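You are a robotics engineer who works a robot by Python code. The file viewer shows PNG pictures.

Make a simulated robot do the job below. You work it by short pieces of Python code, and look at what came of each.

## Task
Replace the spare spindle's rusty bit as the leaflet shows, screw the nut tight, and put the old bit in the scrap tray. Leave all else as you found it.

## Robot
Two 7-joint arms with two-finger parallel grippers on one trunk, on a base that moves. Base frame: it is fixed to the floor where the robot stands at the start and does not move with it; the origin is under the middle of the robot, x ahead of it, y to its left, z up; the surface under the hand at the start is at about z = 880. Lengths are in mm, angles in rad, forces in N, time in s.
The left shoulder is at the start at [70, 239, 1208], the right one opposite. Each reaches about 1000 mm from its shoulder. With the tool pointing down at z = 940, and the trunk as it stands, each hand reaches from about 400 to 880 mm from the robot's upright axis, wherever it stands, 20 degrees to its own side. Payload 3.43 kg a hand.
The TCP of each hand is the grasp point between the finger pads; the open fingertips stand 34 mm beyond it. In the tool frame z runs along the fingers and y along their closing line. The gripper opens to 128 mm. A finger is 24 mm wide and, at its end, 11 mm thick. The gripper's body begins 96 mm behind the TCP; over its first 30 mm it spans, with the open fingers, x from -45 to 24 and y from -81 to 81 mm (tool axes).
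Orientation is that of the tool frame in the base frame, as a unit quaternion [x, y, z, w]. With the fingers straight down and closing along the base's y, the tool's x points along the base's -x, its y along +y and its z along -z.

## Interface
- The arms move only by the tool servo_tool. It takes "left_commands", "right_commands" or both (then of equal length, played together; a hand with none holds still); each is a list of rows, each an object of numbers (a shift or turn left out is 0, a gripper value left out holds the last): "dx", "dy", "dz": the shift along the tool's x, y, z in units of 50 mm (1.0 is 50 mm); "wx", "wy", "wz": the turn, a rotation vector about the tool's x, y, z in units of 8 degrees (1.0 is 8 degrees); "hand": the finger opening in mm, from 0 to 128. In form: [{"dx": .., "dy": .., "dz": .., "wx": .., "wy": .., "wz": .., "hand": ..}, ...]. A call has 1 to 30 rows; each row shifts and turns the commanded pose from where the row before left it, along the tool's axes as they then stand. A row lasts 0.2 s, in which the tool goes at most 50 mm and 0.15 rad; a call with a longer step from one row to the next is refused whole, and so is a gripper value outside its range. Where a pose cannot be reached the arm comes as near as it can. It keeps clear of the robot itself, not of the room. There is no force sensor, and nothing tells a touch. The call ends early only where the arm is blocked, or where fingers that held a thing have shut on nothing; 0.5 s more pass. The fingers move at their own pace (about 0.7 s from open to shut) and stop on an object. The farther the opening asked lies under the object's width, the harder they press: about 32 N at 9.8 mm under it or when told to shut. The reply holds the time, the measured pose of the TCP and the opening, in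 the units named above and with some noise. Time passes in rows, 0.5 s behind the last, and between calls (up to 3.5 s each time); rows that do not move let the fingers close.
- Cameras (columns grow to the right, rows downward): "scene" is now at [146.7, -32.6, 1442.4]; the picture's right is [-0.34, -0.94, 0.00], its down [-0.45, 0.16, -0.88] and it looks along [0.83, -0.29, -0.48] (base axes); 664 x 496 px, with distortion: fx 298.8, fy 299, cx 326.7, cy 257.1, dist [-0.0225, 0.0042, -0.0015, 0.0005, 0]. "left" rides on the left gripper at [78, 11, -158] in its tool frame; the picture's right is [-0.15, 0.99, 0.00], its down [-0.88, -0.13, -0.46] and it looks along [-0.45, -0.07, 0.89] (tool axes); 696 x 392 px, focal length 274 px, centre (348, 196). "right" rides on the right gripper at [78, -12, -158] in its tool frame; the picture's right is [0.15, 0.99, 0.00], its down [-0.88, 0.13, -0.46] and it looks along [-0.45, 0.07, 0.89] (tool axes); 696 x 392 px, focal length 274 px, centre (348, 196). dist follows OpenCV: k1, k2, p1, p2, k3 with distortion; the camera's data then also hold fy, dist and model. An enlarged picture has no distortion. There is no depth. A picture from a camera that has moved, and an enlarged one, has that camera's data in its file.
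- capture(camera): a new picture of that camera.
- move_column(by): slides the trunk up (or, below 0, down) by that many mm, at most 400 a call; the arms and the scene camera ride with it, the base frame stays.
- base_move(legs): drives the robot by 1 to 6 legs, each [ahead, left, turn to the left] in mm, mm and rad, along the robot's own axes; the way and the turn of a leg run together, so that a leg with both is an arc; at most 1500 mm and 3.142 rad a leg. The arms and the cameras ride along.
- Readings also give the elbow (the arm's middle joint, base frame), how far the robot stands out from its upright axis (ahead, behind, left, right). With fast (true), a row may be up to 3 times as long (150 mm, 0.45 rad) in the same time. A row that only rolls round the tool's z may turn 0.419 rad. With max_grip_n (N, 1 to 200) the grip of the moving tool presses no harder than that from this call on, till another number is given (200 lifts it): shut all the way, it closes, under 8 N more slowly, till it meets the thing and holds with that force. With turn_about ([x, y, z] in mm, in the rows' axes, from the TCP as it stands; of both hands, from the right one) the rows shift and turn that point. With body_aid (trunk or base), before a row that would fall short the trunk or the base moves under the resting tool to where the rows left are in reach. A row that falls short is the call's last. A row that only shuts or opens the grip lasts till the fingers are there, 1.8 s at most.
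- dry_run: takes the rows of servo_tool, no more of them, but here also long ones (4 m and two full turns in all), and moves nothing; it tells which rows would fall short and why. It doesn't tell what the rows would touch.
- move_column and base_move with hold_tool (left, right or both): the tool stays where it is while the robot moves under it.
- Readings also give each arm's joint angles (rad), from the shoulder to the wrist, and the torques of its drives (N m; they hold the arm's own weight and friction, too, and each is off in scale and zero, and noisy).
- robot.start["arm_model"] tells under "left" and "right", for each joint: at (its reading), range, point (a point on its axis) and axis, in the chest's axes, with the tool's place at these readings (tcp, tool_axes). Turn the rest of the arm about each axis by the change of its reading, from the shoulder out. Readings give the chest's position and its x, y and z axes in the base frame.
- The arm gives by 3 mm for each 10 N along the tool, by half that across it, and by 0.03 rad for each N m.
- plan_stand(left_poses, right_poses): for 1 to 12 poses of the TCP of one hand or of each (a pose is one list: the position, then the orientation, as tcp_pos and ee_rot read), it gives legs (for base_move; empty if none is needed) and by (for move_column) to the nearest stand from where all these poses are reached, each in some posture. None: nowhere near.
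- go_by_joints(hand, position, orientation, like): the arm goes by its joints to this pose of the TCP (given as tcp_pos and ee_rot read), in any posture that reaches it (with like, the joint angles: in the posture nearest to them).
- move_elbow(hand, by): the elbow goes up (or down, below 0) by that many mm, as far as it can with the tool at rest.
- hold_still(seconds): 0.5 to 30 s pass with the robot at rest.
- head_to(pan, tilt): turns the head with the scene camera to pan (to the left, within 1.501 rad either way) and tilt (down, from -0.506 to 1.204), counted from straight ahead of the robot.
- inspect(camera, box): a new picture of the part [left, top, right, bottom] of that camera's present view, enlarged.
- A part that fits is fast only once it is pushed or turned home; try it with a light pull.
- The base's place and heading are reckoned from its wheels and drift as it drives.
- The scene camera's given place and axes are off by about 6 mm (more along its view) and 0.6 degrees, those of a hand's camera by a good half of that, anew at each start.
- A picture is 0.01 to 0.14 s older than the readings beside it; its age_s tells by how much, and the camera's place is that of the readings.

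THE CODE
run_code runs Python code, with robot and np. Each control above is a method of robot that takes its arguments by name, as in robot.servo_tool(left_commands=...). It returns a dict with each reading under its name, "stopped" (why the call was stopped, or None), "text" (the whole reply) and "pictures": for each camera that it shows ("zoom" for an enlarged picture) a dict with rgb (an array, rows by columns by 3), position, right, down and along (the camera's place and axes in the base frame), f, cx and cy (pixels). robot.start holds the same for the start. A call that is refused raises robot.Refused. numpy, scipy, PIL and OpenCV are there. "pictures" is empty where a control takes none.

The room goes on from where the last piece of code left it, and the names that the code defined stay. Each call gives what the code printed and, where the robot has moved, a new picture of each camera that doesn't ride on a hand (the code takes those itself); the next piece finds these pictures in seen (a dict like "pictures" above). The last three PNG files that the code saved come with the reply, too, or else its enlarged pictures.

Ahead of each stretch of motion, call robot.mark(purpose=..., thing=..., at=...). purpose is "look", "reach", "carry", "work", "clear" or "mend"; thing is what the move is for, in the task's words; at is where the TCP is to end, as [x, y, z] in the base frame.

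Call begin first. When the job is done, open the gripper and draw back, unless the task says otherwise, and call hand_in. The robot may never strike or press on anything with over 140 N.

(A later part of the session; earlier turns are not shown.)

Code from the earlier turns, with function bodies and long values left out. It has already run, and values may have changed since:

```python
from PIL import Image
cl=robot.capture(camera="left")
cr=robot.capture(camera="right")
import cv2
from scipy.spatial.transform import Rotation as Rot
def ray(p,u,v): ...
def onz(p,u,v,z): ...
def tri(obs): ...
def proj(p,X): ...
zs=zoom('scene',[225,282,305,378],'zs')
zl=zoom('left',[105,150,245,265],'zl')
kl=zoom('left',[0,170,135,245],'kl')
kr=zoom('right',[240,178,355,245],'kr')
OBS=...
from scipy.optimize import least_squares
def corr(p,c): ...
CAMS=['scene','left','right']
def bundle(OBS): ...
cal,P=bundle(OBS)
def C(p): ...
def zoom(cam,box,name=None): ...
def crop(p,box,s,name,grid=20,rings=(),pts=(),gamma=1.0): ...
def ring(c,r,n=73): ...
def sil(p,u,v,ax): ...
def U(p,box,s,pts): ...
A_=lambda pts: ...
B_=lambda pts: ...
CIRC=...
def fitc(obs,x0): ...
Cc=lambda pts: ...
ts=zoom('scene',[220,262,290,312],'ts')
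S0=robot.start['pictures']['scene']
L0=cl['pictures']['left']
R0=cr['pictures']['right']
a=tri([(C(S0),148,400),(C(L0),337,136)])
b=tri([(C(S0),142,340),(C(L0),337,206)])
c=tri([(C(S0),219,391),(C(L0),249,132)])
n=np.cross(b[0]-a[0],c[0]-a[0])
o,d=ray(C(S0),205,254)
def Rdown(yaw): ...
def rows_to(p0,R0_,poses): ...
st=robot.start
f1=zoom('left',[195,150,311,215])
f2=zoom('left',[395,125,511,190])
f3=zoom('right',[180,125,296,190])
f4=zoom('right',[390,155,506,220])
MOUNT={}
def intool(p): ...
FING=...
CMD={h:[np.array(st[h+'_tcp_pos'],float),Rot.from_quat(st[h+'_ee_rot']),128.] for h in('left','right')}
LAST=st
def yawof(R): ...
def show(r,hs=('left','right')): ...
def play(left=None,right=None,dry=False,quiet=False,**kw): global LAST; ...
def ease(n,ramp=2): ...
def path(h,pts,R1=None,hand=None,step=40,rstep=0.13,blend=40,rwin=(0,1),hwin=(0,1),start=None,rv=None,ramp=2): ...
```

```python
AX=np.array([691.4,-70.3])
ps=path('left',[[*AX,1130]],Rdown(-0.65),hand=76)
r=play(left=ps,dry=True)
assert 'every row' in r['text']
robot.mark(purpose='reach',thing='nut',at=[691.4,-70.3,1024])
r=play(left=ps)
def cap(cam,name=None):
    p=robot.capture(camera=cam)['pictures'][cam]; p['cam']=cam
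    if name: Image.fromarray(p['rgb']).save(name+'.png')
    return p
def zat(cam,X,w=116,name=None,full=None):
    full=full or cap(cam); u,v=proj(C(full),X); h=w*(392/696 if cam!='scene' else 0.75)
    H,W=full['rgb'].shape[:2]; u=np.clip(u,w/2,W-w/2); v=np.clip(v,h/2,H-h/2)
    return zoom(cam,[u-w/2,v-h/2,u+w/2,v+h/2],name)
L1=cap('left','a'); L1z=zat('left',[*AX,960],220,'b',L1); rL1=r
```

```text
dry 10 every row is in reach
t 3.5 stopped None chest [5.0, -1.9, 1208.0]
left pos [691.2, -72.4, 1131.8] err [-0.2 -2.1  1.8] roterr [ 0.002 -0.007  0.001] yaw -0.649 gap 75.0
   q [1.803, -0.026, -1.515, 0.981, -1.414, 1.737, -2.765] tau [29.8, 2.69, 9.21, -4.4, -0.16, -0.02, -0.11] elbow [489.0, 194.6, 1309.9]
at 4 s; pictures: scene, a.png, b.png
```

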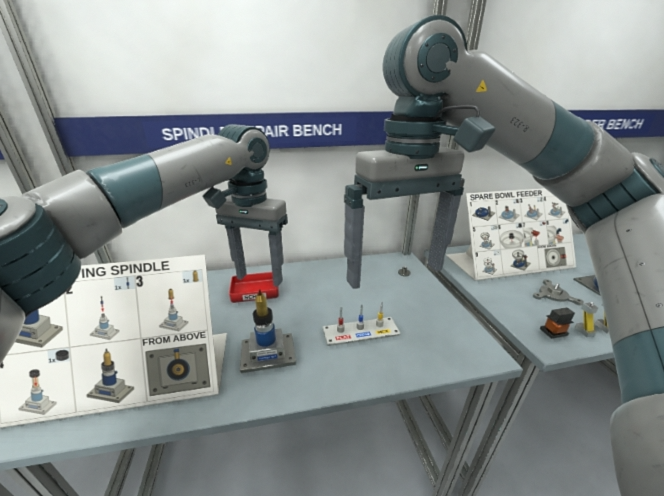

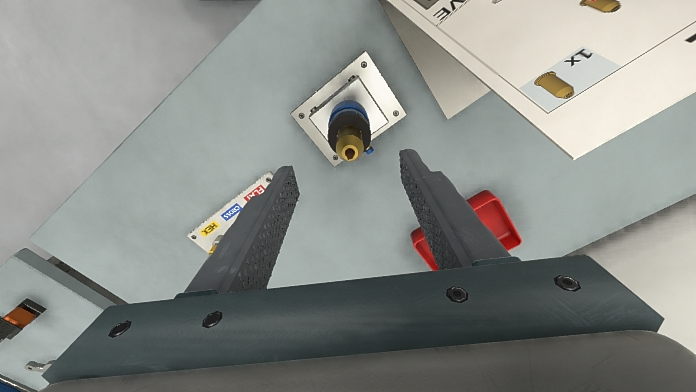

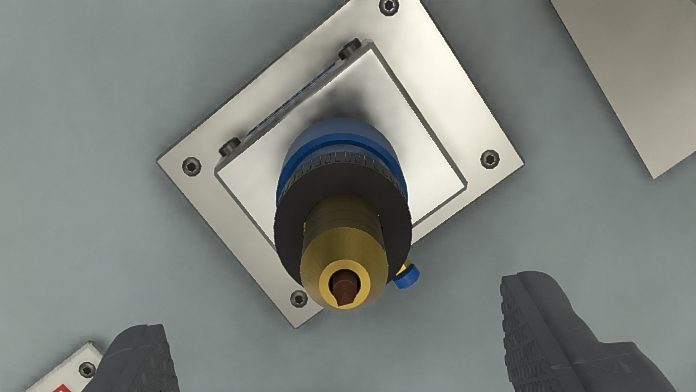

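```python
def tcp_of(p):
    m=MOUNT[p['cam']]; Bm=np.stack([m['right'],m['down'],m['along']],1); B=np.stack([p['right'],p['down'],p['along']],1)
    R=Rot.from_matrix(B@np.linalg.inv(Bm)); return p['position']-R.apply(m['position']),R
def where(h):
    p=cap(h); t,R=tcp_of(p); print(h,'now',t.round(1),'err',(t-CMD[h][0]).round(1),(R*CMD[h][1].inv()).as_rotvec().round(4).tolist()); return t,R
print(rL1['text'])
for p in (L1,L1z): t,R=tcp_of(p); print(t,(R*CMD['left'][1].inv()).as_rotvec())
where('left');where('left');where('right')
L1a=zoom('left',[240,45,460,170])
L1b=zoom('left',[292,105,408,170])
f5=zoom('left',[280,138,420,212])
ss=zoom('scene',[215,215,315,375])
Image.fromarray(np.vstack([np.hstack([L1a['rgb'],L1b['rgb']]),np.hstack([f5['rgb'],f5['rgb']*0])])).save('a.png')
Image.fromarray(ss['rgb']).save('b.png')
print(ss['position'],ss['along'].tolist(),zs['position'],zs['along'].tolist())
```

```text
clock: 3.5
left_tcp_pos: [691.2, -72.4, 1131.8]
left_ee_rot: [0.319, 0.948, 0.002, 0.003]
left_finger_gap: 75.0
left_joint angles: [1.803, -0.026, -1.515, 0.981, -1.414, 1.737, -2.765]
left_joint torques: [29.8, 2.69, 9.21, -4.4, -0.16, -0.02, -0.11]
left_elbow: [489.0, 194.6, 1309.9]
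right_tcp_pos: [458.4, -251.2, 1241.7]
right_ee_rot: [0.0, 1.0, 0.001, -0.001]
right_finger_gap: 128.1
right_joint angles: [1.908, 0.829, -1.19, 2.018, -1.051, 2.009, -1.789]
right_joint torques: [15.73, -2.65, 9.19, -3.92, 0.03, 0.01, -0.1]
right_elbow: [360.5, -536.2, 1325.2]
left joints allow a turn about the tool's z of: [0.175, -5.934]
trunk travel left (down, up): [-688.0, 252.0]
robot x, y, heading: [0.6, -0.1, 0.003]
stands out: [749.0, 299.0, 299.0, 616.0]
chest position: [5.0, -1.9, 1208.0]
chest axes: [[1.0, 0.0, -0.0044], [0.0, 1.0, 0.0015], [0.0044, -0.0015, 1.0]]
head pan, tilt: [-0.342, 0.497]
[ 690.04   -73.301 1131.795] [ 0.002 -0.003  0.003]
[ 690.04   -73.301 1131.795] [ 0.002 -0.003  0.003]
left now [ 690.   -73.3 1131.8] err [-1.4 -3.   1.8] [0.0017, -0.0029, 0.0027]
left now [ 690.   -73.3 1131.8] err [-1.4 -3.   1.8] [0.0017, -0.0029, 0.0027]
right now [ 457.2 -251.7 1241.7] err [-0.8 -1.  -0. ] [0.0009, 0.0042, 0.0012]
[ 147.2  -34.4 1442.7] [0.8263, -0.2939, -0.4805] [ 146.7  -32.6 1442.4] [0.8264, -0.2945, -0.4799]
at 4 s; pictures: a.png, b.png
```

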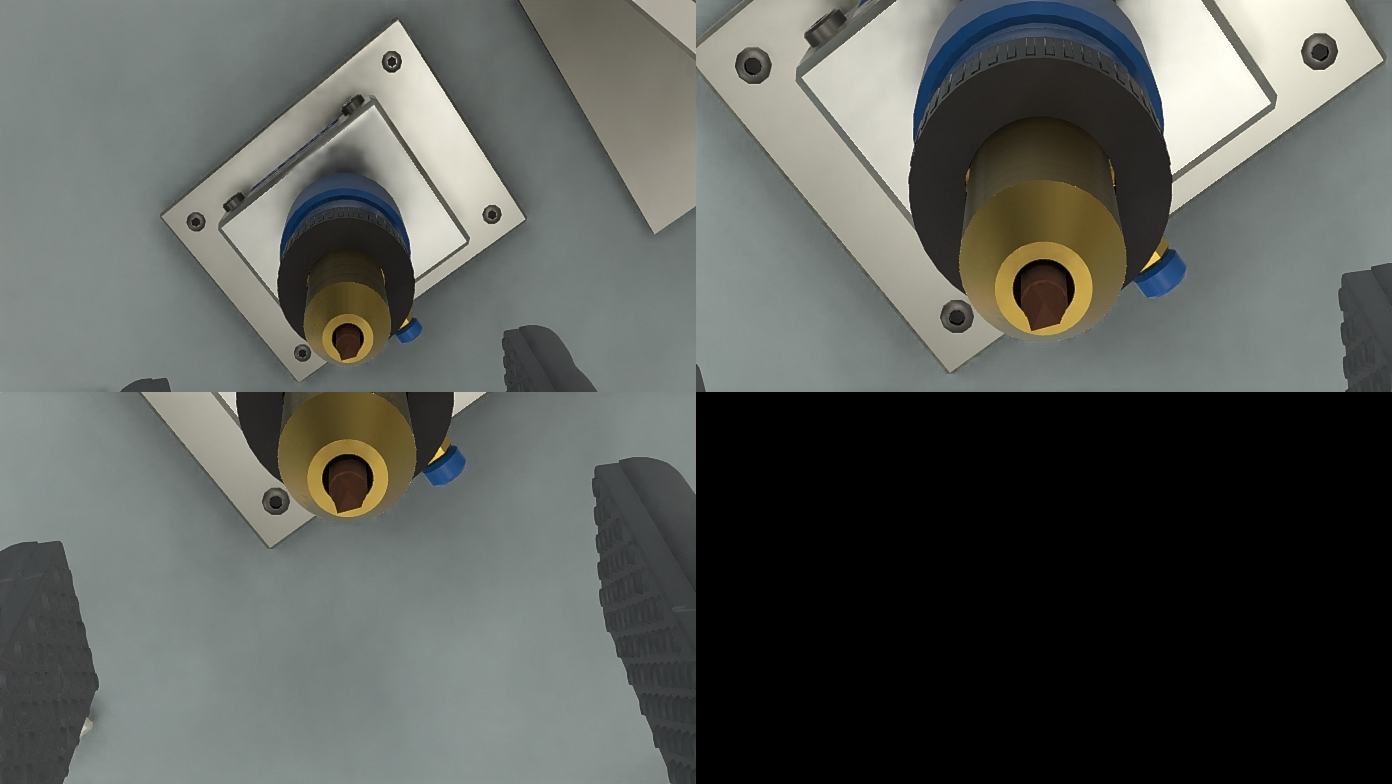

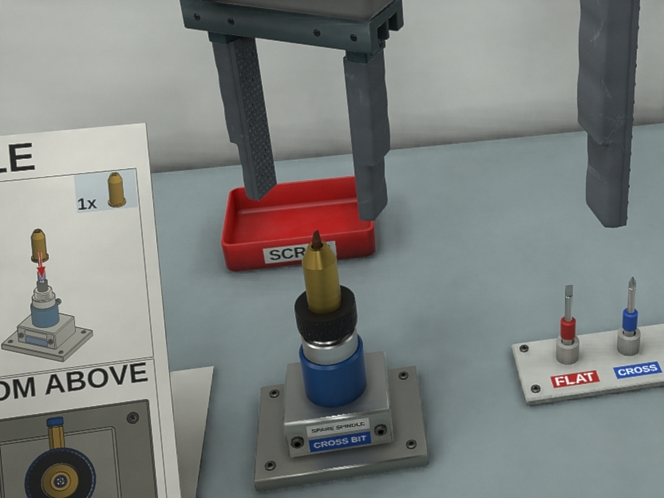

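```python
kr1=zoom('right',[240,178,355,245]); zs1=zoom('scene',[225,282,305,378])
def track(p,q,u,v,w=14,s=30,guess=None):
    g=lambda p:cv2.GaussianBlur(cv2.cvtColor(p['rgb'],cv2.COLOR_RGB2GRAY).astype(np.float32),(0,0),1.0)
    gu,gv=guess if guess is not None else (u,v)
    T=cv2.getRectSubPix(g(p),(2*w+1,2*w+1),(float(u),float(v))); I=cv2.getRectSubPix(g(q),(2*(w+s)+1,)*2,(float(gu),float(gv)))
    M=cv2.matchTemplate(I,T,cv2.TM_CCOEFF_NORMED); j,i=np.unravel_index(M[1:-1,1:-1].argmax(),M[1:-1,1:-1].shape); i+=1;j+=1
    sub=lambda a,b,c:0.5*(a-c)/(a-2*b+c)
    return gu+i-s+sub(*M[j,i-1:i+2]),gv+j-s+sub(*M[j-1:j+2,i]),M[j,i]
for p,q,pts in((kr,kr1,[(571,299),(113,58)]),(zs,zs1,[(465,391),(232,427)])):
    for u,v in pts:
        X=onz(C(p),u,v,892); t=track(p,q,u,v); print(p['cam'],(u,v),np.round(t,2),'pred',proj(C(q),X),'f',p['f'])
crop(L1b,(190,20,510,360),3,'a',gamma=0.6)
```

```text
right (571, 299) [572.76 300.28   0.99] pred [571.01  305.684] f 1606.2
right (113, 58) [114.35  59.31   0.99] pred [113.41   64.492] f 1606.2
scene (465, 391) [462.8  392.12   0.98] pred [462.842 392.172] f 1534.5
scene (232, 427) [229.6  428.34   0.97] pred [229.621 428.426] f 1534.5
at 4 s; pictures: a.png
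```

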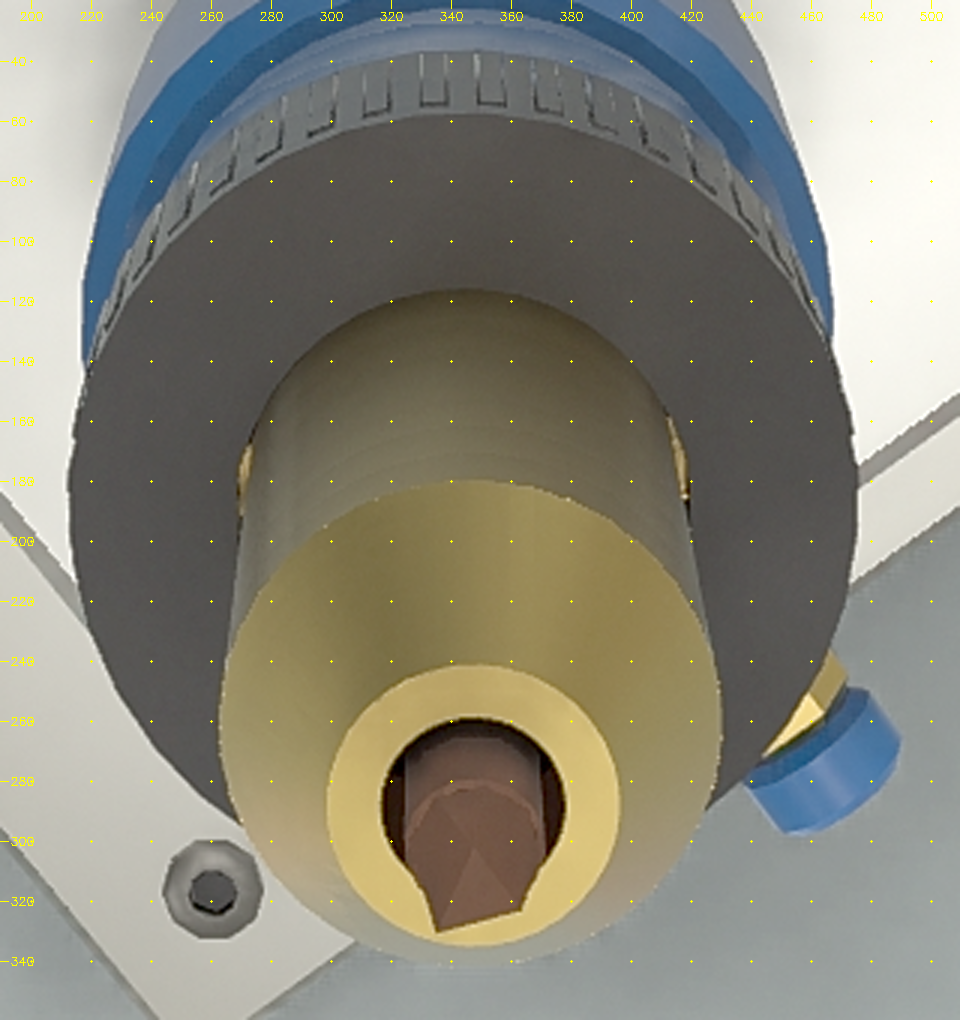

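```python
PAIRS=[(st,L0),(st,R0),(rL1,L1),(rL1,kr1)]
def upd_mount():
    ts_,Rs=[],[]
    F=np.diag([1,-1,1.]); G=np.diag([-1,1,1.])
    for r,p in PAIRS:
        h=p['cam']; R=Rot.from_quat(r[h+'_ee_rot']).as_matrix(); t=R.T@(p['position']-np.array(r[h+'_tcp_pos'])); B=R.T@np.stack([p['right'],p['down'],p['along']],1)
        if h=='right': t=F@t; B=F@B@G
        ts_.append(t);Rs.append(B)
    t=np.mean(ts_,0); Rm=Rot.from_matrix(Rs); B=Rm.mean().as_matrix()
    print('mount',t,np.std(ts_,0),(Rm*Rm.mean().inv()).as_rotvec().std(0).round(4).tolist())
    for h,tt,BB in(('left',t,B),('right',F@t,F@B@G)): MOUNT[h]=dict(position=tt,right=BB[:,0],down=BB[:,1],along=BB[:,2])
upd_mount()
def vkey(p): return (p['cam'],)+tuple(np.round(p['position'],1))+tuple(np.round(p['along'],4))
VN={}
def C(p):
    q=corr(p,cal[p['cam']]); k=vkey(p)
    return corr(q,VN[k]) if k in VN else q
OBS['sFR']+=[(L1b,56.5,65.5),(zs1,462.8,392.1)]; OBS['sBR']+=[(L1b,260.3,316.5)]; OBS['sFL']+=[(L1a,391.5,62)]
OBS['sBL']=[(L1b,624,51),(zs,238,307)]
OBS['tip']=[(zs,311,35.5),(zl,157,360),(L1b,335,330)]
E_=lambda pts:U(L1b,(190,20),3,pts)
CIRC['nut_top']+=E_([(72,520),(130,305),(280,160),(465,113),(650,160),(795,300),(855,520),(810,690),(130,710),(220,812),(720,797)])
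CIRC['nut_in']+=E_([(238,500),(300,360),(465,288),(630,360),(690,500)])
CIRC['sl_sh']+=E_([(220,720),(300,545),(470,480),(640,545),(722,720),(470,967),(300,900),(660,880)])
CIRC['sl_top']+=E_([(327,805),(473,664),(620,803),(473,946)])
CIRC['sl_hole']+=E_([(381,805),(473,717),(566,803),(400,862),(548,860)])
FING+=[(f5,62,150,1,-1,75),(f5,99,294,-1,-1,75),(f5,594,73,1,1,75),(f5,600,209,-1,1,75)]
CP={'nut_top':[1012,22],'nut_in':[1012,13],'nut_bot':[995,22],'sl_sh':[1052,12],'sl_top':[1064,6.5],'sl_hole':[1064,4],'silver':[985,20],'blue':[969,24]}
CAX={k:'sp' for k in CP}; AXES={'sp':AX.copy()}
def rays(p,uv):
    uv=np.atleast_2d(uv); d=p['along']+np.outer((uv[:,0]-p['cx'])/p['f'],p['right'])+np.outer((uv[:,1]-p['cy'])/p['f'],p['down']); return d
def bundle2(verbose=True):
    global cal,P,FP
    keys=list(OBS); ck=list(CIRC); ak=list(AXES)
    pics={id(o[0]):o[0] for v in list(OBS.values())+list(CIRC.values()) for o in v}
    vk=sorted({vkey(p) for p in pics.values() if p['cam']!='scene'}); pk={i:vkey(p) for i,p in pics.items()}
    x0=[];ix={}
    def add(n,v): ix[n]=slice(len(x0),len(x0)+len(v)); x0.extend(v)
    for c in CAMS: add(('c',c),cal[c])
    for k in vk: add(('v',k),VN.get(k,np.zeros(6)))
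    for k in keys: add(('p',k),P[k] if k in P else tri([(C(p),u,v) for p,u,v in OBS[k]])[0])
    for k in ck: add(('r',k),CP[k])
    for k in ak: add(('a',k),AXES[k])
    add('f',[1.,33.,12.])
    grp={k:{} for k in ck}
    for k in ck:
        for p,u,v in CIRC[k]: grp[k].setdefault(id(p),[]).append((u,v))
    def res(x,lab=None):
        r=[];Q={}
        def put(n,v):
            v=np.atleast_1d(v); r.extend(v)
            if lab is not None: lab.extend([n]*len(v))
        for i,p in pics.items():
            q=corr(p,x[ix['c',p['cam']]]); Q[i]=q if p['cam']=='scene' else corr(q,x[ix['v',pk[i]]])
        for k in keys:
            for p,u,v in OBS[k]: put((k,p['cam']),(proj(Q[id(p)],x[ix['p',k]])-[u,v])/1.0)
        for k in ck:
            z,rad=x[ix['r',k]]; a=x[ix['a',CAX[k]]]
            for i,uv in grp[k].items():
                q=Q[i]; d=rays(q,uv); t=(z-q['position'][2])/d[:,2]; X=q['position']+d*t[:,None]
                put((k,q['cam']),(np.linalg.norm(X[:,:2]-a,axis=1)-rad)/np.hypot(0.1,1.0*t/q['f']))
        e,zf,xf=x[ix['f']]
        for p,u,v,sx,sy,g in FING: put(('fing',p['cam']),(proj(corr(intool(p),x[ix['c',p['cam']]]),[sx*xf,sy*(g/2+e),zf])-[u,v])/2.5)
        put('fp',[(zf-33.5)/1.5,(e-1)/2,(xf-12)/.5])
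        for c,s in zip(CAMS,(1,.55,.55)): put(('cal',c),x[ix['c',c]]/(s*np.array([3.5,3.5,7,.007,.007,.007])))
        for k in vk: put(('vn',k[0]),x[ix['v',k]]/np.array([.5,.5,.5,.002,.002,.002]))
        s=np.array([x[ix['p',k]] for k in('sFR','sFL','sBR','sBL')]); put('lvl',(s[:,2]-s[:,2].mean())/.2); put('ctr',(s[:,:2].mean(0)-x[ix['a','sp']])/1.0)
        s=np.array([x[ix['p',k]] for k in('rFR','rFL','rBR','rBL')]); put('lvl',(s[:,2]-s[:,2].mean())/.2)
        return np.array(r)
    s=least_squares(res,np.array(x0,float),x_scale='jac',loss='soft_l1',f_scale=2,max_nfev=25); x=s.x
    sd=np.sqrt(np.diag(np.linalg.inv(s.jac.T@s.jac)))
    cal={c:x[ix['c',c]] for c in CAMS}; P={k:x[ix['p',k]] for k in keys}; FP=x[ix['f']]
    for k in vk: VN[k]=x[ix['v',k]]
    for k in ck: CP[k]=x[ix['r',k]]
    for k in ak: AXES[k]=x[ix['a',k]]
    lab=[];f=res(x,lab); print('rms',np.sqrt((f**2).mean()).round(2),'worst',[(lab[i],f[i].round(1)) for i in np.argsort(-abs(f))[:6]])
    print('fing',FP,sd[ix['f']])
    for k in ak: print('axis',k,AXES[k],sd[ix['a',k]])
    for c in CAMS: print(c,cal[c][:3],cal[c][3:]*57.3)
    if verbose:
        for k in vk: print(k[:4],VN[k][:3],VN[k][3:]*1000)
        for k in keys: print(k,P[k].round(1),sd[ix['p',k]].round(1))
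    print({k:np.round(v,1).tolist() for k,v in CP.items()})
bundle2()
```

```text
mount [  77.506   11.225 -157.742] [0.241 0.509 0.193] [0.0012, 0.0019, 0.0008]
rms 0.7 worst [(('fing', 'left'), np.float64(6.0)), (('silver', 'left'), np.float64(-2.3)), (('sl_top', 'scene'), np.float64(-2.1)), (('cal', 'scene'), np.float64(-2.0)), (('fing', 'left'), np.float64(2.0)), (('sl_top', 'scene'), np.float64(-1.9))]
fing [ 0.86  32.729 11.609] [0.438 1.311 0.132]
axis sp [690.097 -68.553] [0.81  0.668]
scene [ -1.542   0.392 -14.212] [-0.081 -0.077  0.223]
left [ 0.673 -0.151  6.221] [ 0.093 -0.075  0.045]
right [0.615 0.903 3.828] [ 0.221  0.267 -0.041]
('left', np.float64(518.7), np.float64(228.2), np.float64(1337.3)) [-0.356  0.189  0.024] [-1.124 -1.47  -0.814]
('left', np.float64(634.8), np.float64(-17.7), np.float64(1289.5)) [ 0.369 -0.141  0.118] [ 1.266  0.938 -0.498]
('right', np.float64(380.9), np.float64(-262.0), np.float64(1399.3)) [ 0.062 -0.218 -0.209] [2.055 1.212 0.035]
sFR [ 644.5 -115.2  894.1] [0.9 0.8 2.3]
sFL [660.3 -10.3 894. ] [0.9 0.7 2.3]
sBR [ 719.7 -126.5  894. ] [1.  0.9 2.3]
tip [ 689.7  -70.8 1075.6] [0.8 0.7 2. ]
boltR [649.4 -93.9 911. ] [0.9 0.8 2.3]
boltL [659.6 -32.3 910.1] [1.  0.8 2.4]
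rBL [ 719.8 -234.7  890.5] [1.1 1.1 2.4]
rFL [ 670.5 -227.1  890.5] [1.  1.  2.4]
rFR [ 643.5 -404.8  890.6] [1.1 1.5 2.4]
rBR [ 693.3 -412.2  890.5] [1.2 1.6 2.4]
xtip [ 689.  -320.2  968.1] [1.  1.1 2.2]
ftip [ 697.9 -266.4  967.4] [1.  1.  2.2]
htip [ 682.2 -375.3  966.5] [1.4 1.4 2.5]
sBL [735.6 -21.4 894. ] [1.  0.7 2.3]
{'nut_top': [1010.7, 21.9], 'nut_in': [1010.9, 12.7], 'nut_bot': [992.8, 22.3], 'sl_sh': [1050.2, 12.2], 'sl_top': [1062.2, 6.8], 'sl_hole': [1062.1, 4.3], 'silver': [983.9, 20.1], 'blue': [967.1, 23.9]}
at 4 s; pictures: none, as the robot has not moved
```

```python
AX=AXES['sp'].copy()
def Bof(p): return np.stack([p['right'],p['down'],p['along']],1)
def true_tcp(q,h):
    m=corr(MOUNT[h],cal[h]); R=Rot.from_matrix(Bof(q)@np.linalg.inv(Bof(m))); return q['position']-R.apply(m['position']),R
t,R=true_tcp(C(L1b),'left'); print(t,(R*CMD['left'][1].inv()).as_rotvec())
t=(t+np.array(rL1['left_tcp_pos']))/2; R=Rot.concatenate([R,Rot.from_quat(rL1['left_ee_rot'])]).mean()
CMD['left'][0]=t; CMD['left'][1]=R
r=play(left=path('left',[[*AX,1023]],Rdown(-0.65),step=25))
L2=cap('left','a'); PAIRS.append((r,L2)); where('left')
L2z=zat('left',[*AX,975],230,'b',L2)
zs2=zoom('scene',[225,282,305,378],'c')
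```

```text
[ 690.79   -72.476 1131.628] [ 0.004 -0.005  0.003]
t 5.3 stopped None chest [5.2, -1.8, 1208.0]
left pos [690.3, -65.5, 1022.2] err [ 0.2  3.1 -0.8] roterr [ 0.001  0.002 -0.002] yaw -0.652 gap 75.0
   q [1.658, 0.024, -1.574, 1.103, -1.492, 1.606, -2.712] tau [29.36, 1.66, 9.61, -3.19, -0.36, -0.22, -0.13] elbow [495.7, 217.1, 1246.1]
left now [ 689.9  -65.7 1022.3] err [-0.2  2.8 -0.7] [-0.0001, 0.0011, -0.0008]
at 5 s; pictures: scene, a.png, b.png, c.png
```

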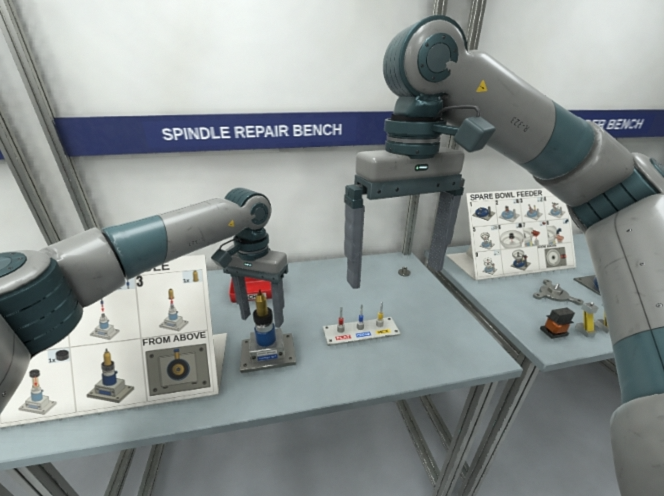

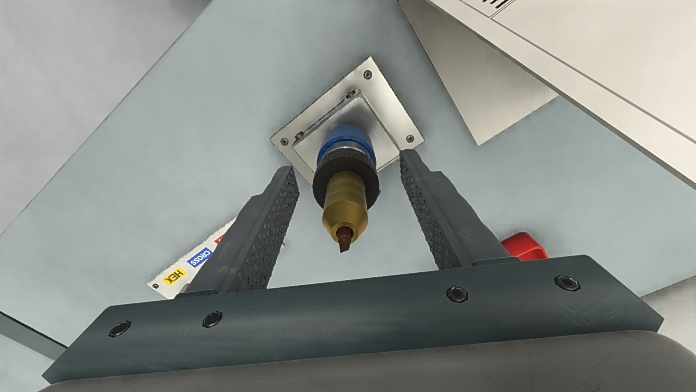

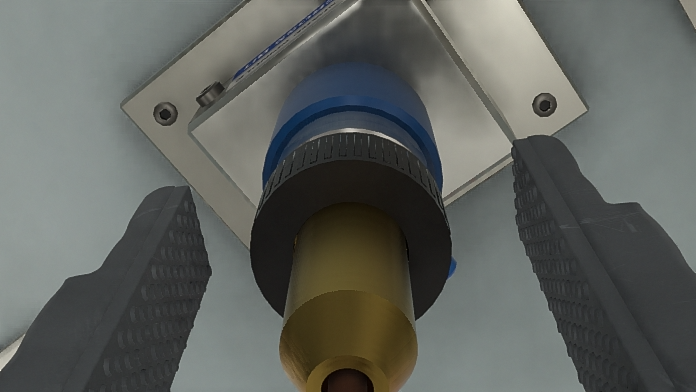

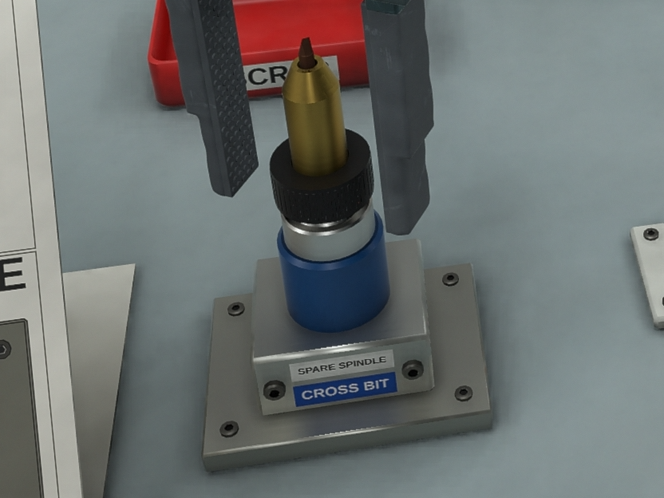

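```python
from scipy.ndimage import map_coordinates, gaussian_filter, gaussian_filter1d
def edges(p,c,r,angs,w=6,q=None,minc=2.0,sig=0.8,gamma=0.6,R=None):
    """edge points near the projected circle; angs in degrees, 0 = the side facing the camera"""
    q=q or C(p); c=np.array(c,float); R=R or Rot.identity()
    d=R.inv().apply(q['position']-c); a=np.radians(angs)+np.arctan2(d[1],d[0])
    f=lambda a:proj(q,c+R.apply(r*np.stack([np.cos(a),np.sin(a),0*a],1)))
    uv=f(a); tg=f(a+.01)-f(a-.01); n=np.stack([tg[:,1],-tg[:,0]],1); n/=np.linalg.norm(n,axis=1)[:,None]
    im=[gaussian_filter(255*(p['rgb'][...,k]/255.)**gamma,sig) for k in range(3)]; s=np.arange(-w,w+.01,.25); out=[]
    H,W=im[0].shape
    for u,m in zip(uv,n):
        if not(w<u[0]<W-w and w<u[1]<H-w): continue
        L=u+np.outer(s,m); g=np.sqrt(sum(np.gradient(gaussian_filter1d(map_coordinates(i,[L[:,1],L[:,0]],order=1),2),.25)**2 for i in im)); j=g.argmax()
        if g[j]>minc and 1<j<len(s)-2: out.append((p,*L[j]))
    return out
def fitz(obs,q,z,x0):
    uv=np.array([o[1:] for o in obs]); d=rays(q,uv); X=(q['position']+d*((z-q['position'][2])/d[:,2])[:,None])[:,:2]
    s=least_squares(lambda x:np.linalg.norm(X-x[:2],axis=1)-x[2],x0,loss='soft_l1',f_scale=.1); return s.x,np.median(abs(s.fun))
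def fitr(obs,q,r,x0):
    uv=np.array([o[1:] for o in obs]); d=rays(q,uv)
    f=lambda x:np.linalg.norm((q['position']+d*((x[2]-q['position'][2])/d[:,2])[:,None])[:,:2]-x[:2],axis=1)-r
    s=least_squares(f,x0,loss='soft_l1',f_scale=.1); return s.x,np.median(abs(s.fun))
L2a=zoom('left',[255,150,445,257]); L2b=zoom('left',[255,55,445,162])
e1=edges(L2a,[*AX,CP['nut_top'][0]],22,np.arange(-120,121,15),w=14)
e2=edges(L2a,[*AX,CP['sl_sh'][0]],12.2,np.arange(-90,91,15),w=22)
print(fitz(e1,C(L2a),CP['nut_top'][0],[*AX,22]),fitz(e2,C(L2a),CP['sl_sh'][0],[*AX,12]))
crop(L2a,(200,0,500,392),3,'a',gamma=.6,pts=[o[1:] for o in e1+e2])
crop(L2b,(60,30,640,360),2,'b',gamma=.6,pts=[proj(C(L2b),P[k]) for k in('sFR','sFL','sBL')])
```

```text
(array([690.666, -68.244,  22.064]), np.float64(0.037815891429520576)) (array([690.514, -68.197,  12.242]), np.float64(0.03925593517717374))
at 5 s; pictures: a.png, b.png
```

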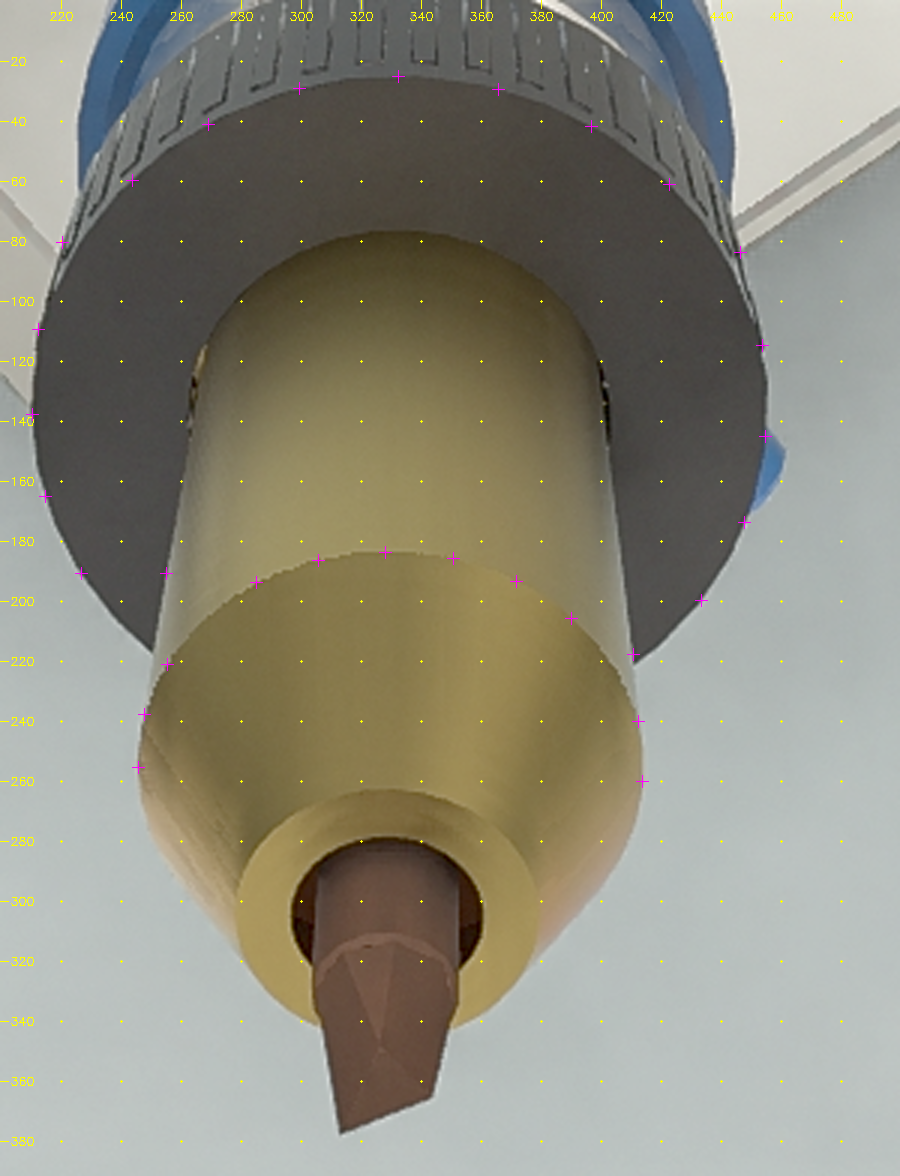

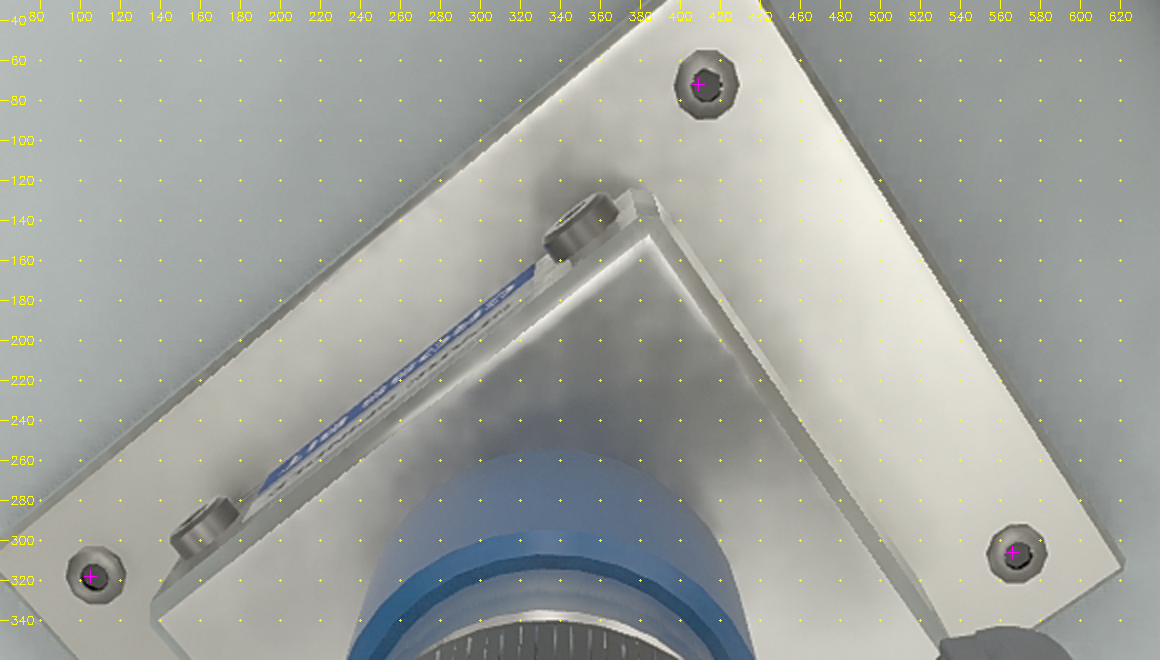

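```python
CIRC['nut_top']+=e1
CIRC['sl_top']+=edges(L2a,[690.5,-68.2,CP['sl_top'][0]],6.9,np.arange(-60,61,20),w=5)
CIRC['sl_hole']+=edges(L2a,[690.5,-68.2,CP['sl_top'][0]],4.4,np.arange(-90,91,30),w=5)
OBS['sFR']+=[(L2b,107,318)];OBS['sFL']+=[(L2b,413,72.5)];OBS['sBL']+=[(L2b,568.5,307.3)];OBS['tip']+=[(L2a,313,377)]
upd_mount(); bundle2(False); AX=AXES['sp'].copy()
t,R=true_tcp(C(L2a),'left'); print('true tcp',t)
CMD['left'][0]=t
robot.mark(purpose='reach',thing='nut',at=[*map(float,AX),1023])
Rr=CMD['left'][1]
r=play(left=[([*AX,1023],Rr,60),([*AX,1023],Rr,48),([*AX,1023],Rr,0)])
L3=cap('left'); PAIRS.append((r,L3)); where('left')
L3a=zoom('left',[255,140,445,247],'a'); zs3=zoom('scene',[235,285,295,347],'b')
```

```text
mount [  77.583   11.132 -157.746] [0.265 0.491 0.173] [0.0011, 0.0017, 0.0008]
rms 0.75 worst [(('fing', 'left'), np.float64(6.1)), (('nut_top', 'left'), np.float64(4.3)), (('nut_top', 'left'), np.float64(4.1)), (('silver', 'left'), np.float64(-2.2)), (('sl_top', 'scene'), np.float64(-2.1)), (('cal', 'scene'), np.float64(-2.0))]
fing [ 0.794 32.65  11.597] [0.43  1.318 0.131]
axis sp [690.342 -68.32 ] [0.679 0.58 ]
scene [ -1.907   0.769 -14.017] [-0.039 -0.074  0.233]
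left [ 0.824 -0.062  6.433] [ 0.111 -0.092  0.028]
right [0.456 0.846 3.973] [ 0.196  0.287 -0.051]
{'nut_top': [1010.9, 22.0], 'nut_in': [1011.0, 12.7], 'nut_bot': [992.9, 22.3], 'sl_sh': [1050.3, 12.2], 'sl_top': [1062.2, 6.8], 'sl_hole': [1062.2, 4.3], 'silver': [984.0, 20.1], 'blue': [967.3, 23.9]}
true tcp [ 689.728  -65.934 1022.071]
t 6.9 stopped None chest [5.3, -1.5, 1208.0]
left pos [690.9, -67.7, 1023.3] err [0.6 0.6 0.3] roterr [ 0.003  0.003 -0.002] yaw -0.652 gap 43.6
   q [1.662, 0.016, -1.574, 1.089, -1.492, 1.611, -2.716] tau [28.98, 0.17, 9.48, -3.49, 0.28, -0.08, -0.04] elbow [495.2, 211.2, 1246.8]
left now [ 690.2  -68.8 1023.8] err [-0.2 -0.4  0.8] [0.0026, 0.003, -0.0012]
at 7 s; pictures: scene, a.png, b.png
```

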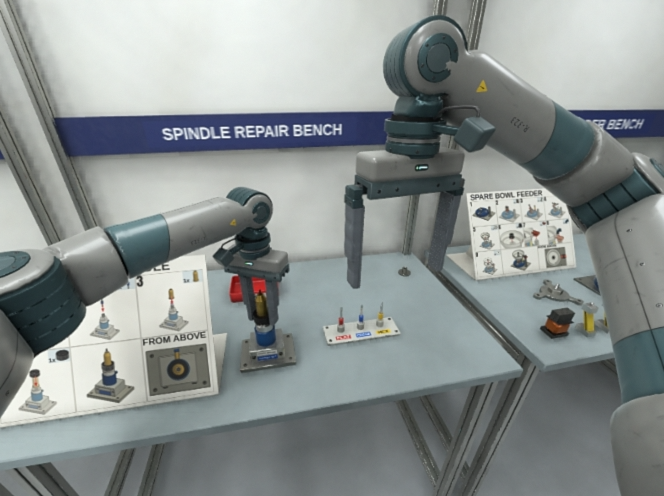

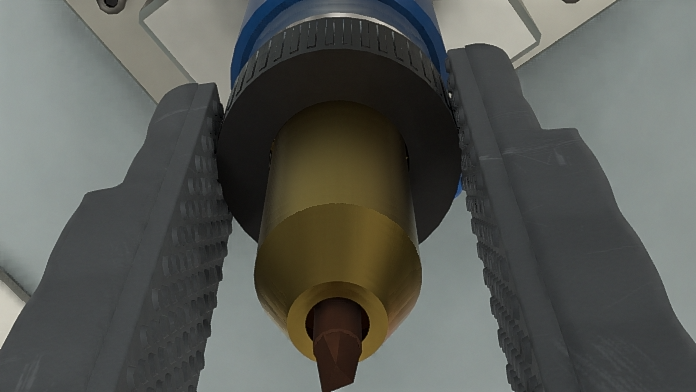

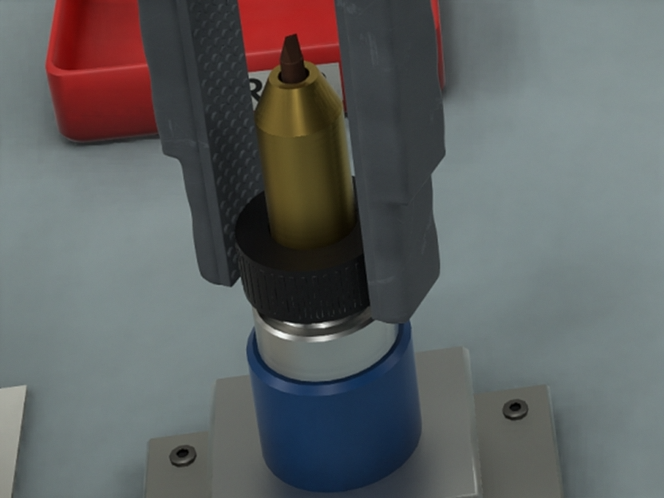

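```python
TR,e=tri([(C(S0),205,254),(C(L1),573,159)]); print('leaflet corner',TR,e,np.linalg.norm(TR[:2]-AX))
assert np.linalg.norm(TR[:2]-AX)>115
def screw(h,dyaw,dz,rmax=0.36,first=None):
    p0,R0_,_=CMD[h]
    for n in range(1,60):
        e=ease(n,3)
        if np.diff(np.r_[0,e]).max()*abs(dyaw)<=rmax: break
    return [(p0+R0_.apply([0,0,-dz*t]),R0_*Rot.from_rotvec([0,0,-dyaw*t])) for t in e]
_rows=rows_to
def rows_to(p0,R0_,poses): return [{k:round(v,7) for k,v in r.items()} for r in _rows(p0,R0_,poses)]
robot.mark(purpose='work',thing='nut',at=[*map(float,AX),1025])
ps=screw('left',3.65,1.5)
try: r=play(left=ps)
except robot.Refused as ex: print('refused',ex)
L4=cap('left'); where('left')
L4a=zoom('left',[255,140,445,247],'a'); zs4=zoom('scene',[235,285,295,347],'b')
```

```text
leaflet corner [ 757.281   31.084 1146.209] [0.493 0.493] 119.84186675719496
t 10.2 stopped None chest [6.1, -1.1, 1206.5]
left pos [691.0, -68.3, 1024.8] err [0.7 0.  0.3] roterr [ 0.     0.002 -0.005] yaw 2.995 gap 43.6
   q [1.747, 0.009, -1.738, 1.093, -1.34, 1.506, 0.915] tau [30.0, 0.96, 10.81, -3.83, 0.34, -0.55, -0.09] elbow [494.5, 211.1, 1275.5]
left now [ 690.7  -67.6 1025. ] err [0.4 0.7 0.5] [-0.0003, 0.002, -0.0037]
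at 10 s; pictures: scene, a.png, b.png
```

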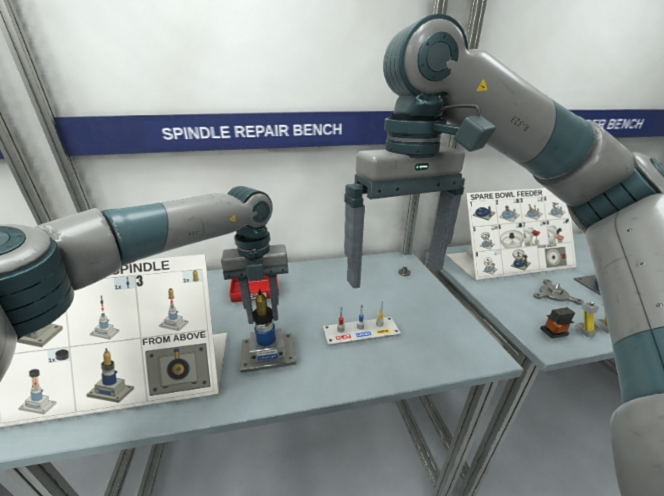

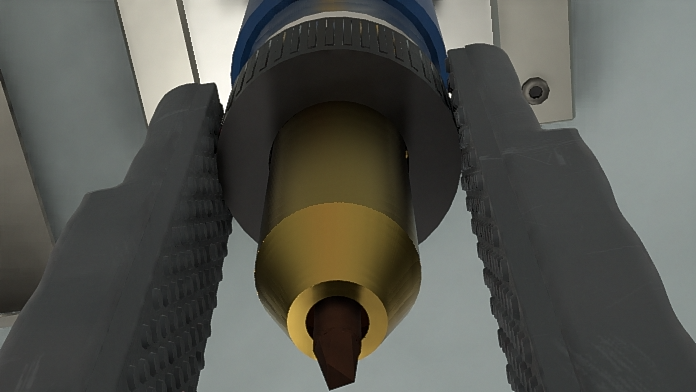

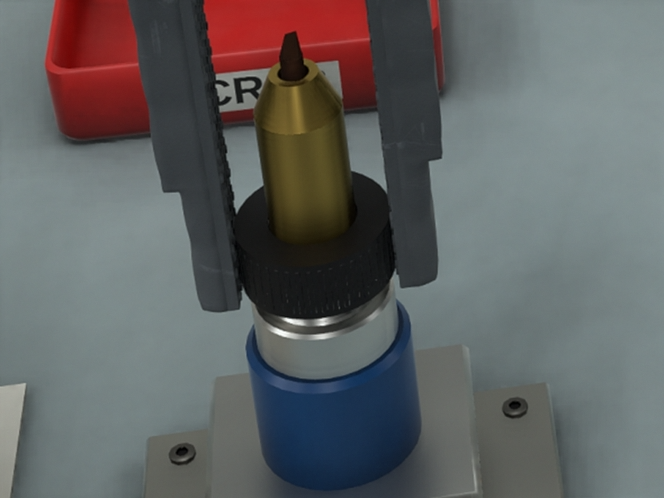

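```python
def zfit(p,z0,r,angs,w=7):
    e=edges(p,[*AX,z0],r,angs,w=w); q=C(p); d=rays(q,np.array([o[1:] for o in e]))
    f=lambda x:np.linalg.norm((q['position']+d*((x[0]-q['position'][2])/d[:,2])[:,None])[:,:2]-AX,axis=1)-r
    return round(float(least_squares(f,[z0],loss='soft_l1',f_scale=.05).x[0]),2)
def nutz(p,g=0):
    return dict(nut_in=zfit(p,1011+g,12.7,np.arange(-30,31,5)),nut_bot=zfit(p,993+g,22.3,np.arange(-25,21,3),w=5),sl=zfit(p,1050.3,12.2,np.arange(-30,31,5),w=4),blue=zfit(p,968.5,20.4,np.arange(-30,31,5),w=5))
print(nutz(zs3)); print(nutz(zs4,1.2))
```

```text
{'nut_in': 1011.01, 'nut_bot': 992.34, 'sl': 1050.04, 'blue': 969.12}
{'nut_in': 1012.72, 'nut_bot': 993.19, 'sl': 1050.05, 'blue': 969.07}
at 10 s; pictures: none, as the robot has not moved
```

```python
robot.mark(purpose='work',thing='nut',at=[*map(float,AX),1027])
r=play(left=screw('left',1.97,0.95+1.5))
L5=cap('left'); where('left')
L5a=zoom('left',[255,140,445,247],'a'); zs5=zoom('scene',[235,285,295,347],'b'); zr5=zoom('right',[365,215,481,280],'c')
print([l for l in r['text'].split('\n') if 'allow' in l])
```

```text
t 12.4 stopped None chest [6.3, -1.1, 1206.5]
left pos [690.9, -68.2, 1025.3] err [ 0.6  0.1 -1.7] roterr [-0.     0.003  0.003] yaw -1.31 gap 43.6
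   q [1.813, -0.005, -1.866, 1.094, -1.22, 1.424, 2.869] tau [31.8, 1.84, 10.76, -5.4, 0.42, -0.43, -0.06] elbow [487.9, 207.1, 1301.0]
left now [ 690.9  -68.7 1025.7] err [ 0.6 -0.3 -1.2] [-0.0002, 0.003, 0.0036]
["left joints allow a turn about the tool's z of: [5.76, -0.175]"]
at 12 s; pictures: scene, a.png, b.png, c.png
```

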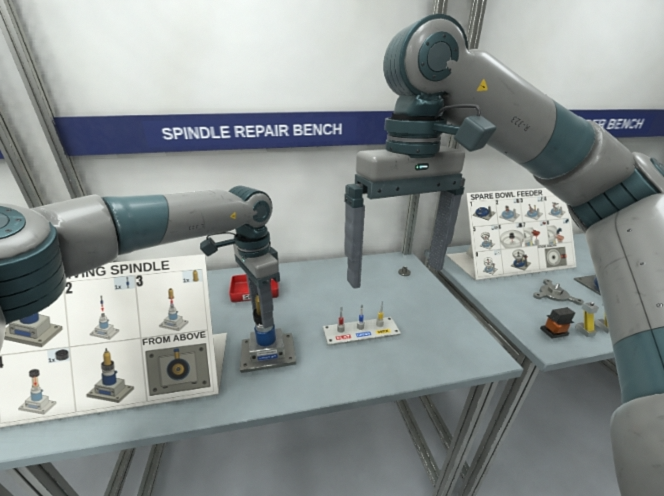

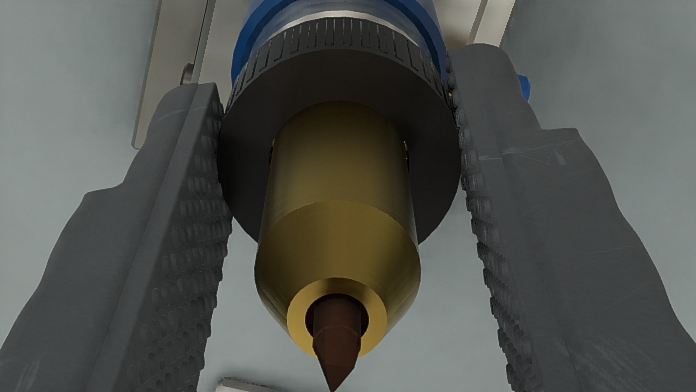

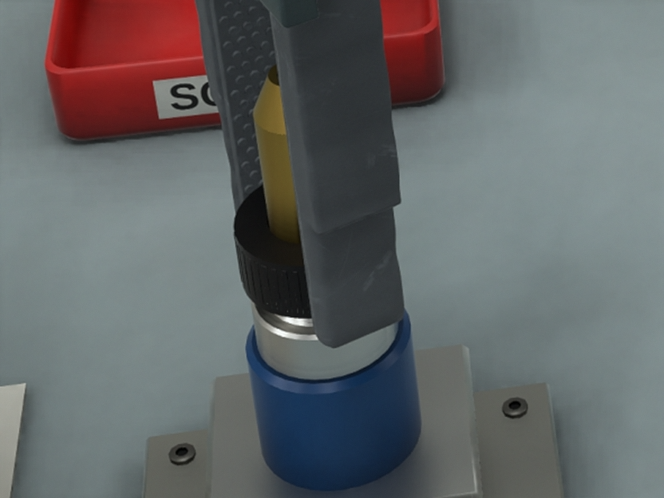

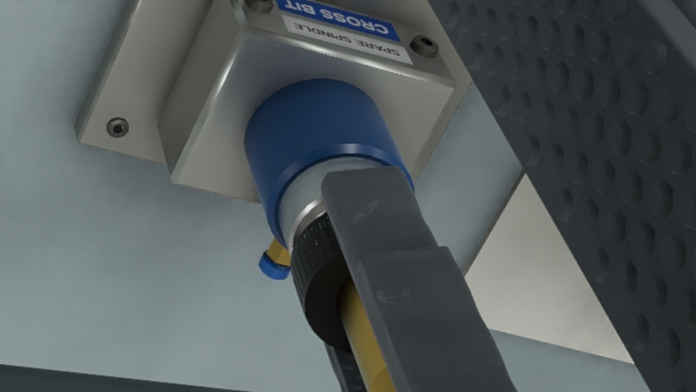

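```python
def flipq(p):
    """camera in an upright frame riding on the tool: origin TCP, z up"""
    q=corr(intool(p),cal[p['cam']]); F=np.diag([-1.,1,-1])
    for k in('position','right','down','along'): q[k]=F@q[k]
    return q
def nutrel(p,zn,g=0):
    q=flipq(p)
    c,_=fitz(edges(p,[0,0,zn],22.05,np.arange(-70,71,5),w=7,q=q),q,zn,[0,0,22]); 
    c2,_=fitz(edges(p,[*c[:2],zn],12.7,np.arange(-70,71,5),w=5,q=q),q,zn,[0,0,12.7])
    zt=zn+51.3-g
    e=edges(p,[*c[:2],zt],6.9,np.arange(-90,91,6),w=7,q=q); c3,_=fitz(e,q,zt,[0,0,6.9])
    d=np.r_[c3[:2],zt]-q['position']; t=(c[:2]-q['position'][:2])@d[:2]/(d[:2]@d[:2]); z=q['position'][2]+t*d[2]
    return c.round(2),c2.round(2),'sleeve top above nut',round(z-zn,2)
for p,g in((L3a,0),(L4a,1.3),(L5a,2)): print(nutrel(p,-12.5,g))
for p,g in((zs3,0),(zs4,1.3),(zs5,2)): print(zfit(p,1011+g,12.7,np.arange(-65,-30,3)),zfit(p,1011+g,22.05,np.arange(-135,-110,2)))
crop(zs5,(220,160,420,400),4,'a',gamma=.6)
```

```text
(array([ 1.11, -0.23, 22.77]), array([ 0.23, -0.15, 12.6 ]), 'sleeve top above nut', np.float64(49.84))
(array([ 1.84, -0.65, 23.54]), array([ 2.1 , -0.68, 13.38]), 'sleeve top above nut', np.float64(48.44))
(array([ 1.47, -0.39, 23.11]), array([ 1.45, -0.46, 13.09]), 'sleeve top above nut', np.float64(48.19))
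1010.98 1011.05
1012.03 1011.73
1012.32 1012.19
at 12 s; pictures: a.png
```

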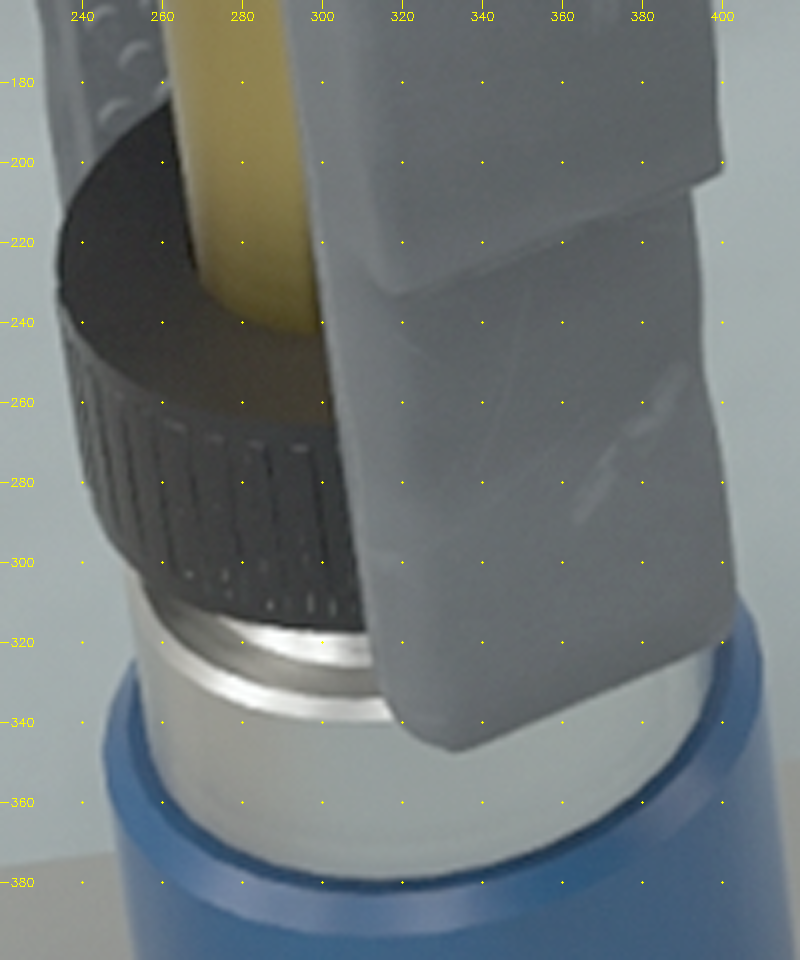

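```python
def regrip(h,dyaw,z):
    p,R,_=CMD[h]
    ps=[(p,R,57)]+screw(h,dyaw,z-p[2],rmax=0.41)
    ps.append((ps[-1][0],ps[-1][1],0))
    return play(**{h:ps})
def biased(h,dyaw,dz,bias,rmax=0.38):
    ps=screw(h,dyaw,dz,rmax)
    return [(p+np.array([0,0,bias*min(1,(i+1)/3)]),R) for i,(p,R) in enumerate(ps)]
robot.mark(purpose='work',thing='nut',at=[*map(float,AX),1028])
r=regrip('left',-5.62,1024.3)
r=play(left=biased('left',5.62,1.35,2.2))
where('left')
L6a=zoom('left',[255,140,445,247],'a'); zs6=zoom('scene',[235,285,295,347],'b')
for g in(2.7,5): print(zfit(zs6,1011+g,12.7,np.arange(-65,-30,3)),zfit(zs6,1011+g,22.05,np.arange(-135,-110,2)))
```

```text
t 17.6 stopped None chest [6.5, -2.3, 1206.8]
left pos [690.7, -68.1, 1024.6] err [0.4 0.2 0.3] roterr [ 0.003  0.008 -0.001] yaw -0.651 gap 42.9
   q [1.663, 0.014, -1.58, 1.087, -1.485, 1.611, -2.721] tau [29.55, -0.08, 10.16, -3.64, 0.38, -0.03, -0.12] elbow [495.9, 212.4, 1247.8]
t 21.7 stopped None chest [6.8, -0.6, 1207.4]
left pos [690.2, -68.9, 1025.1] err [-0.1 -0.6 -2.8] roterr [-0.002  0.001  0.001] yaw -1.313 gap 43.1
   q [1.812, -0.002, -1.862, 1.096, -1.222, 1.426, 2.868] tau [30.97, 0.94, 10.77, -6.38, 0.54, -0.38, -0.12] elbow [487.9, 206.3, 1301.6]
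left now [ 691.4  -68.8 1026.6] err [ 1.  -0.5 -1.3] [-0.0028, 0.0011, 0.0004]
1013.77 1013.73
1013.78 1013.73
at 22 s; pictures: scene, a.png, b.png
```

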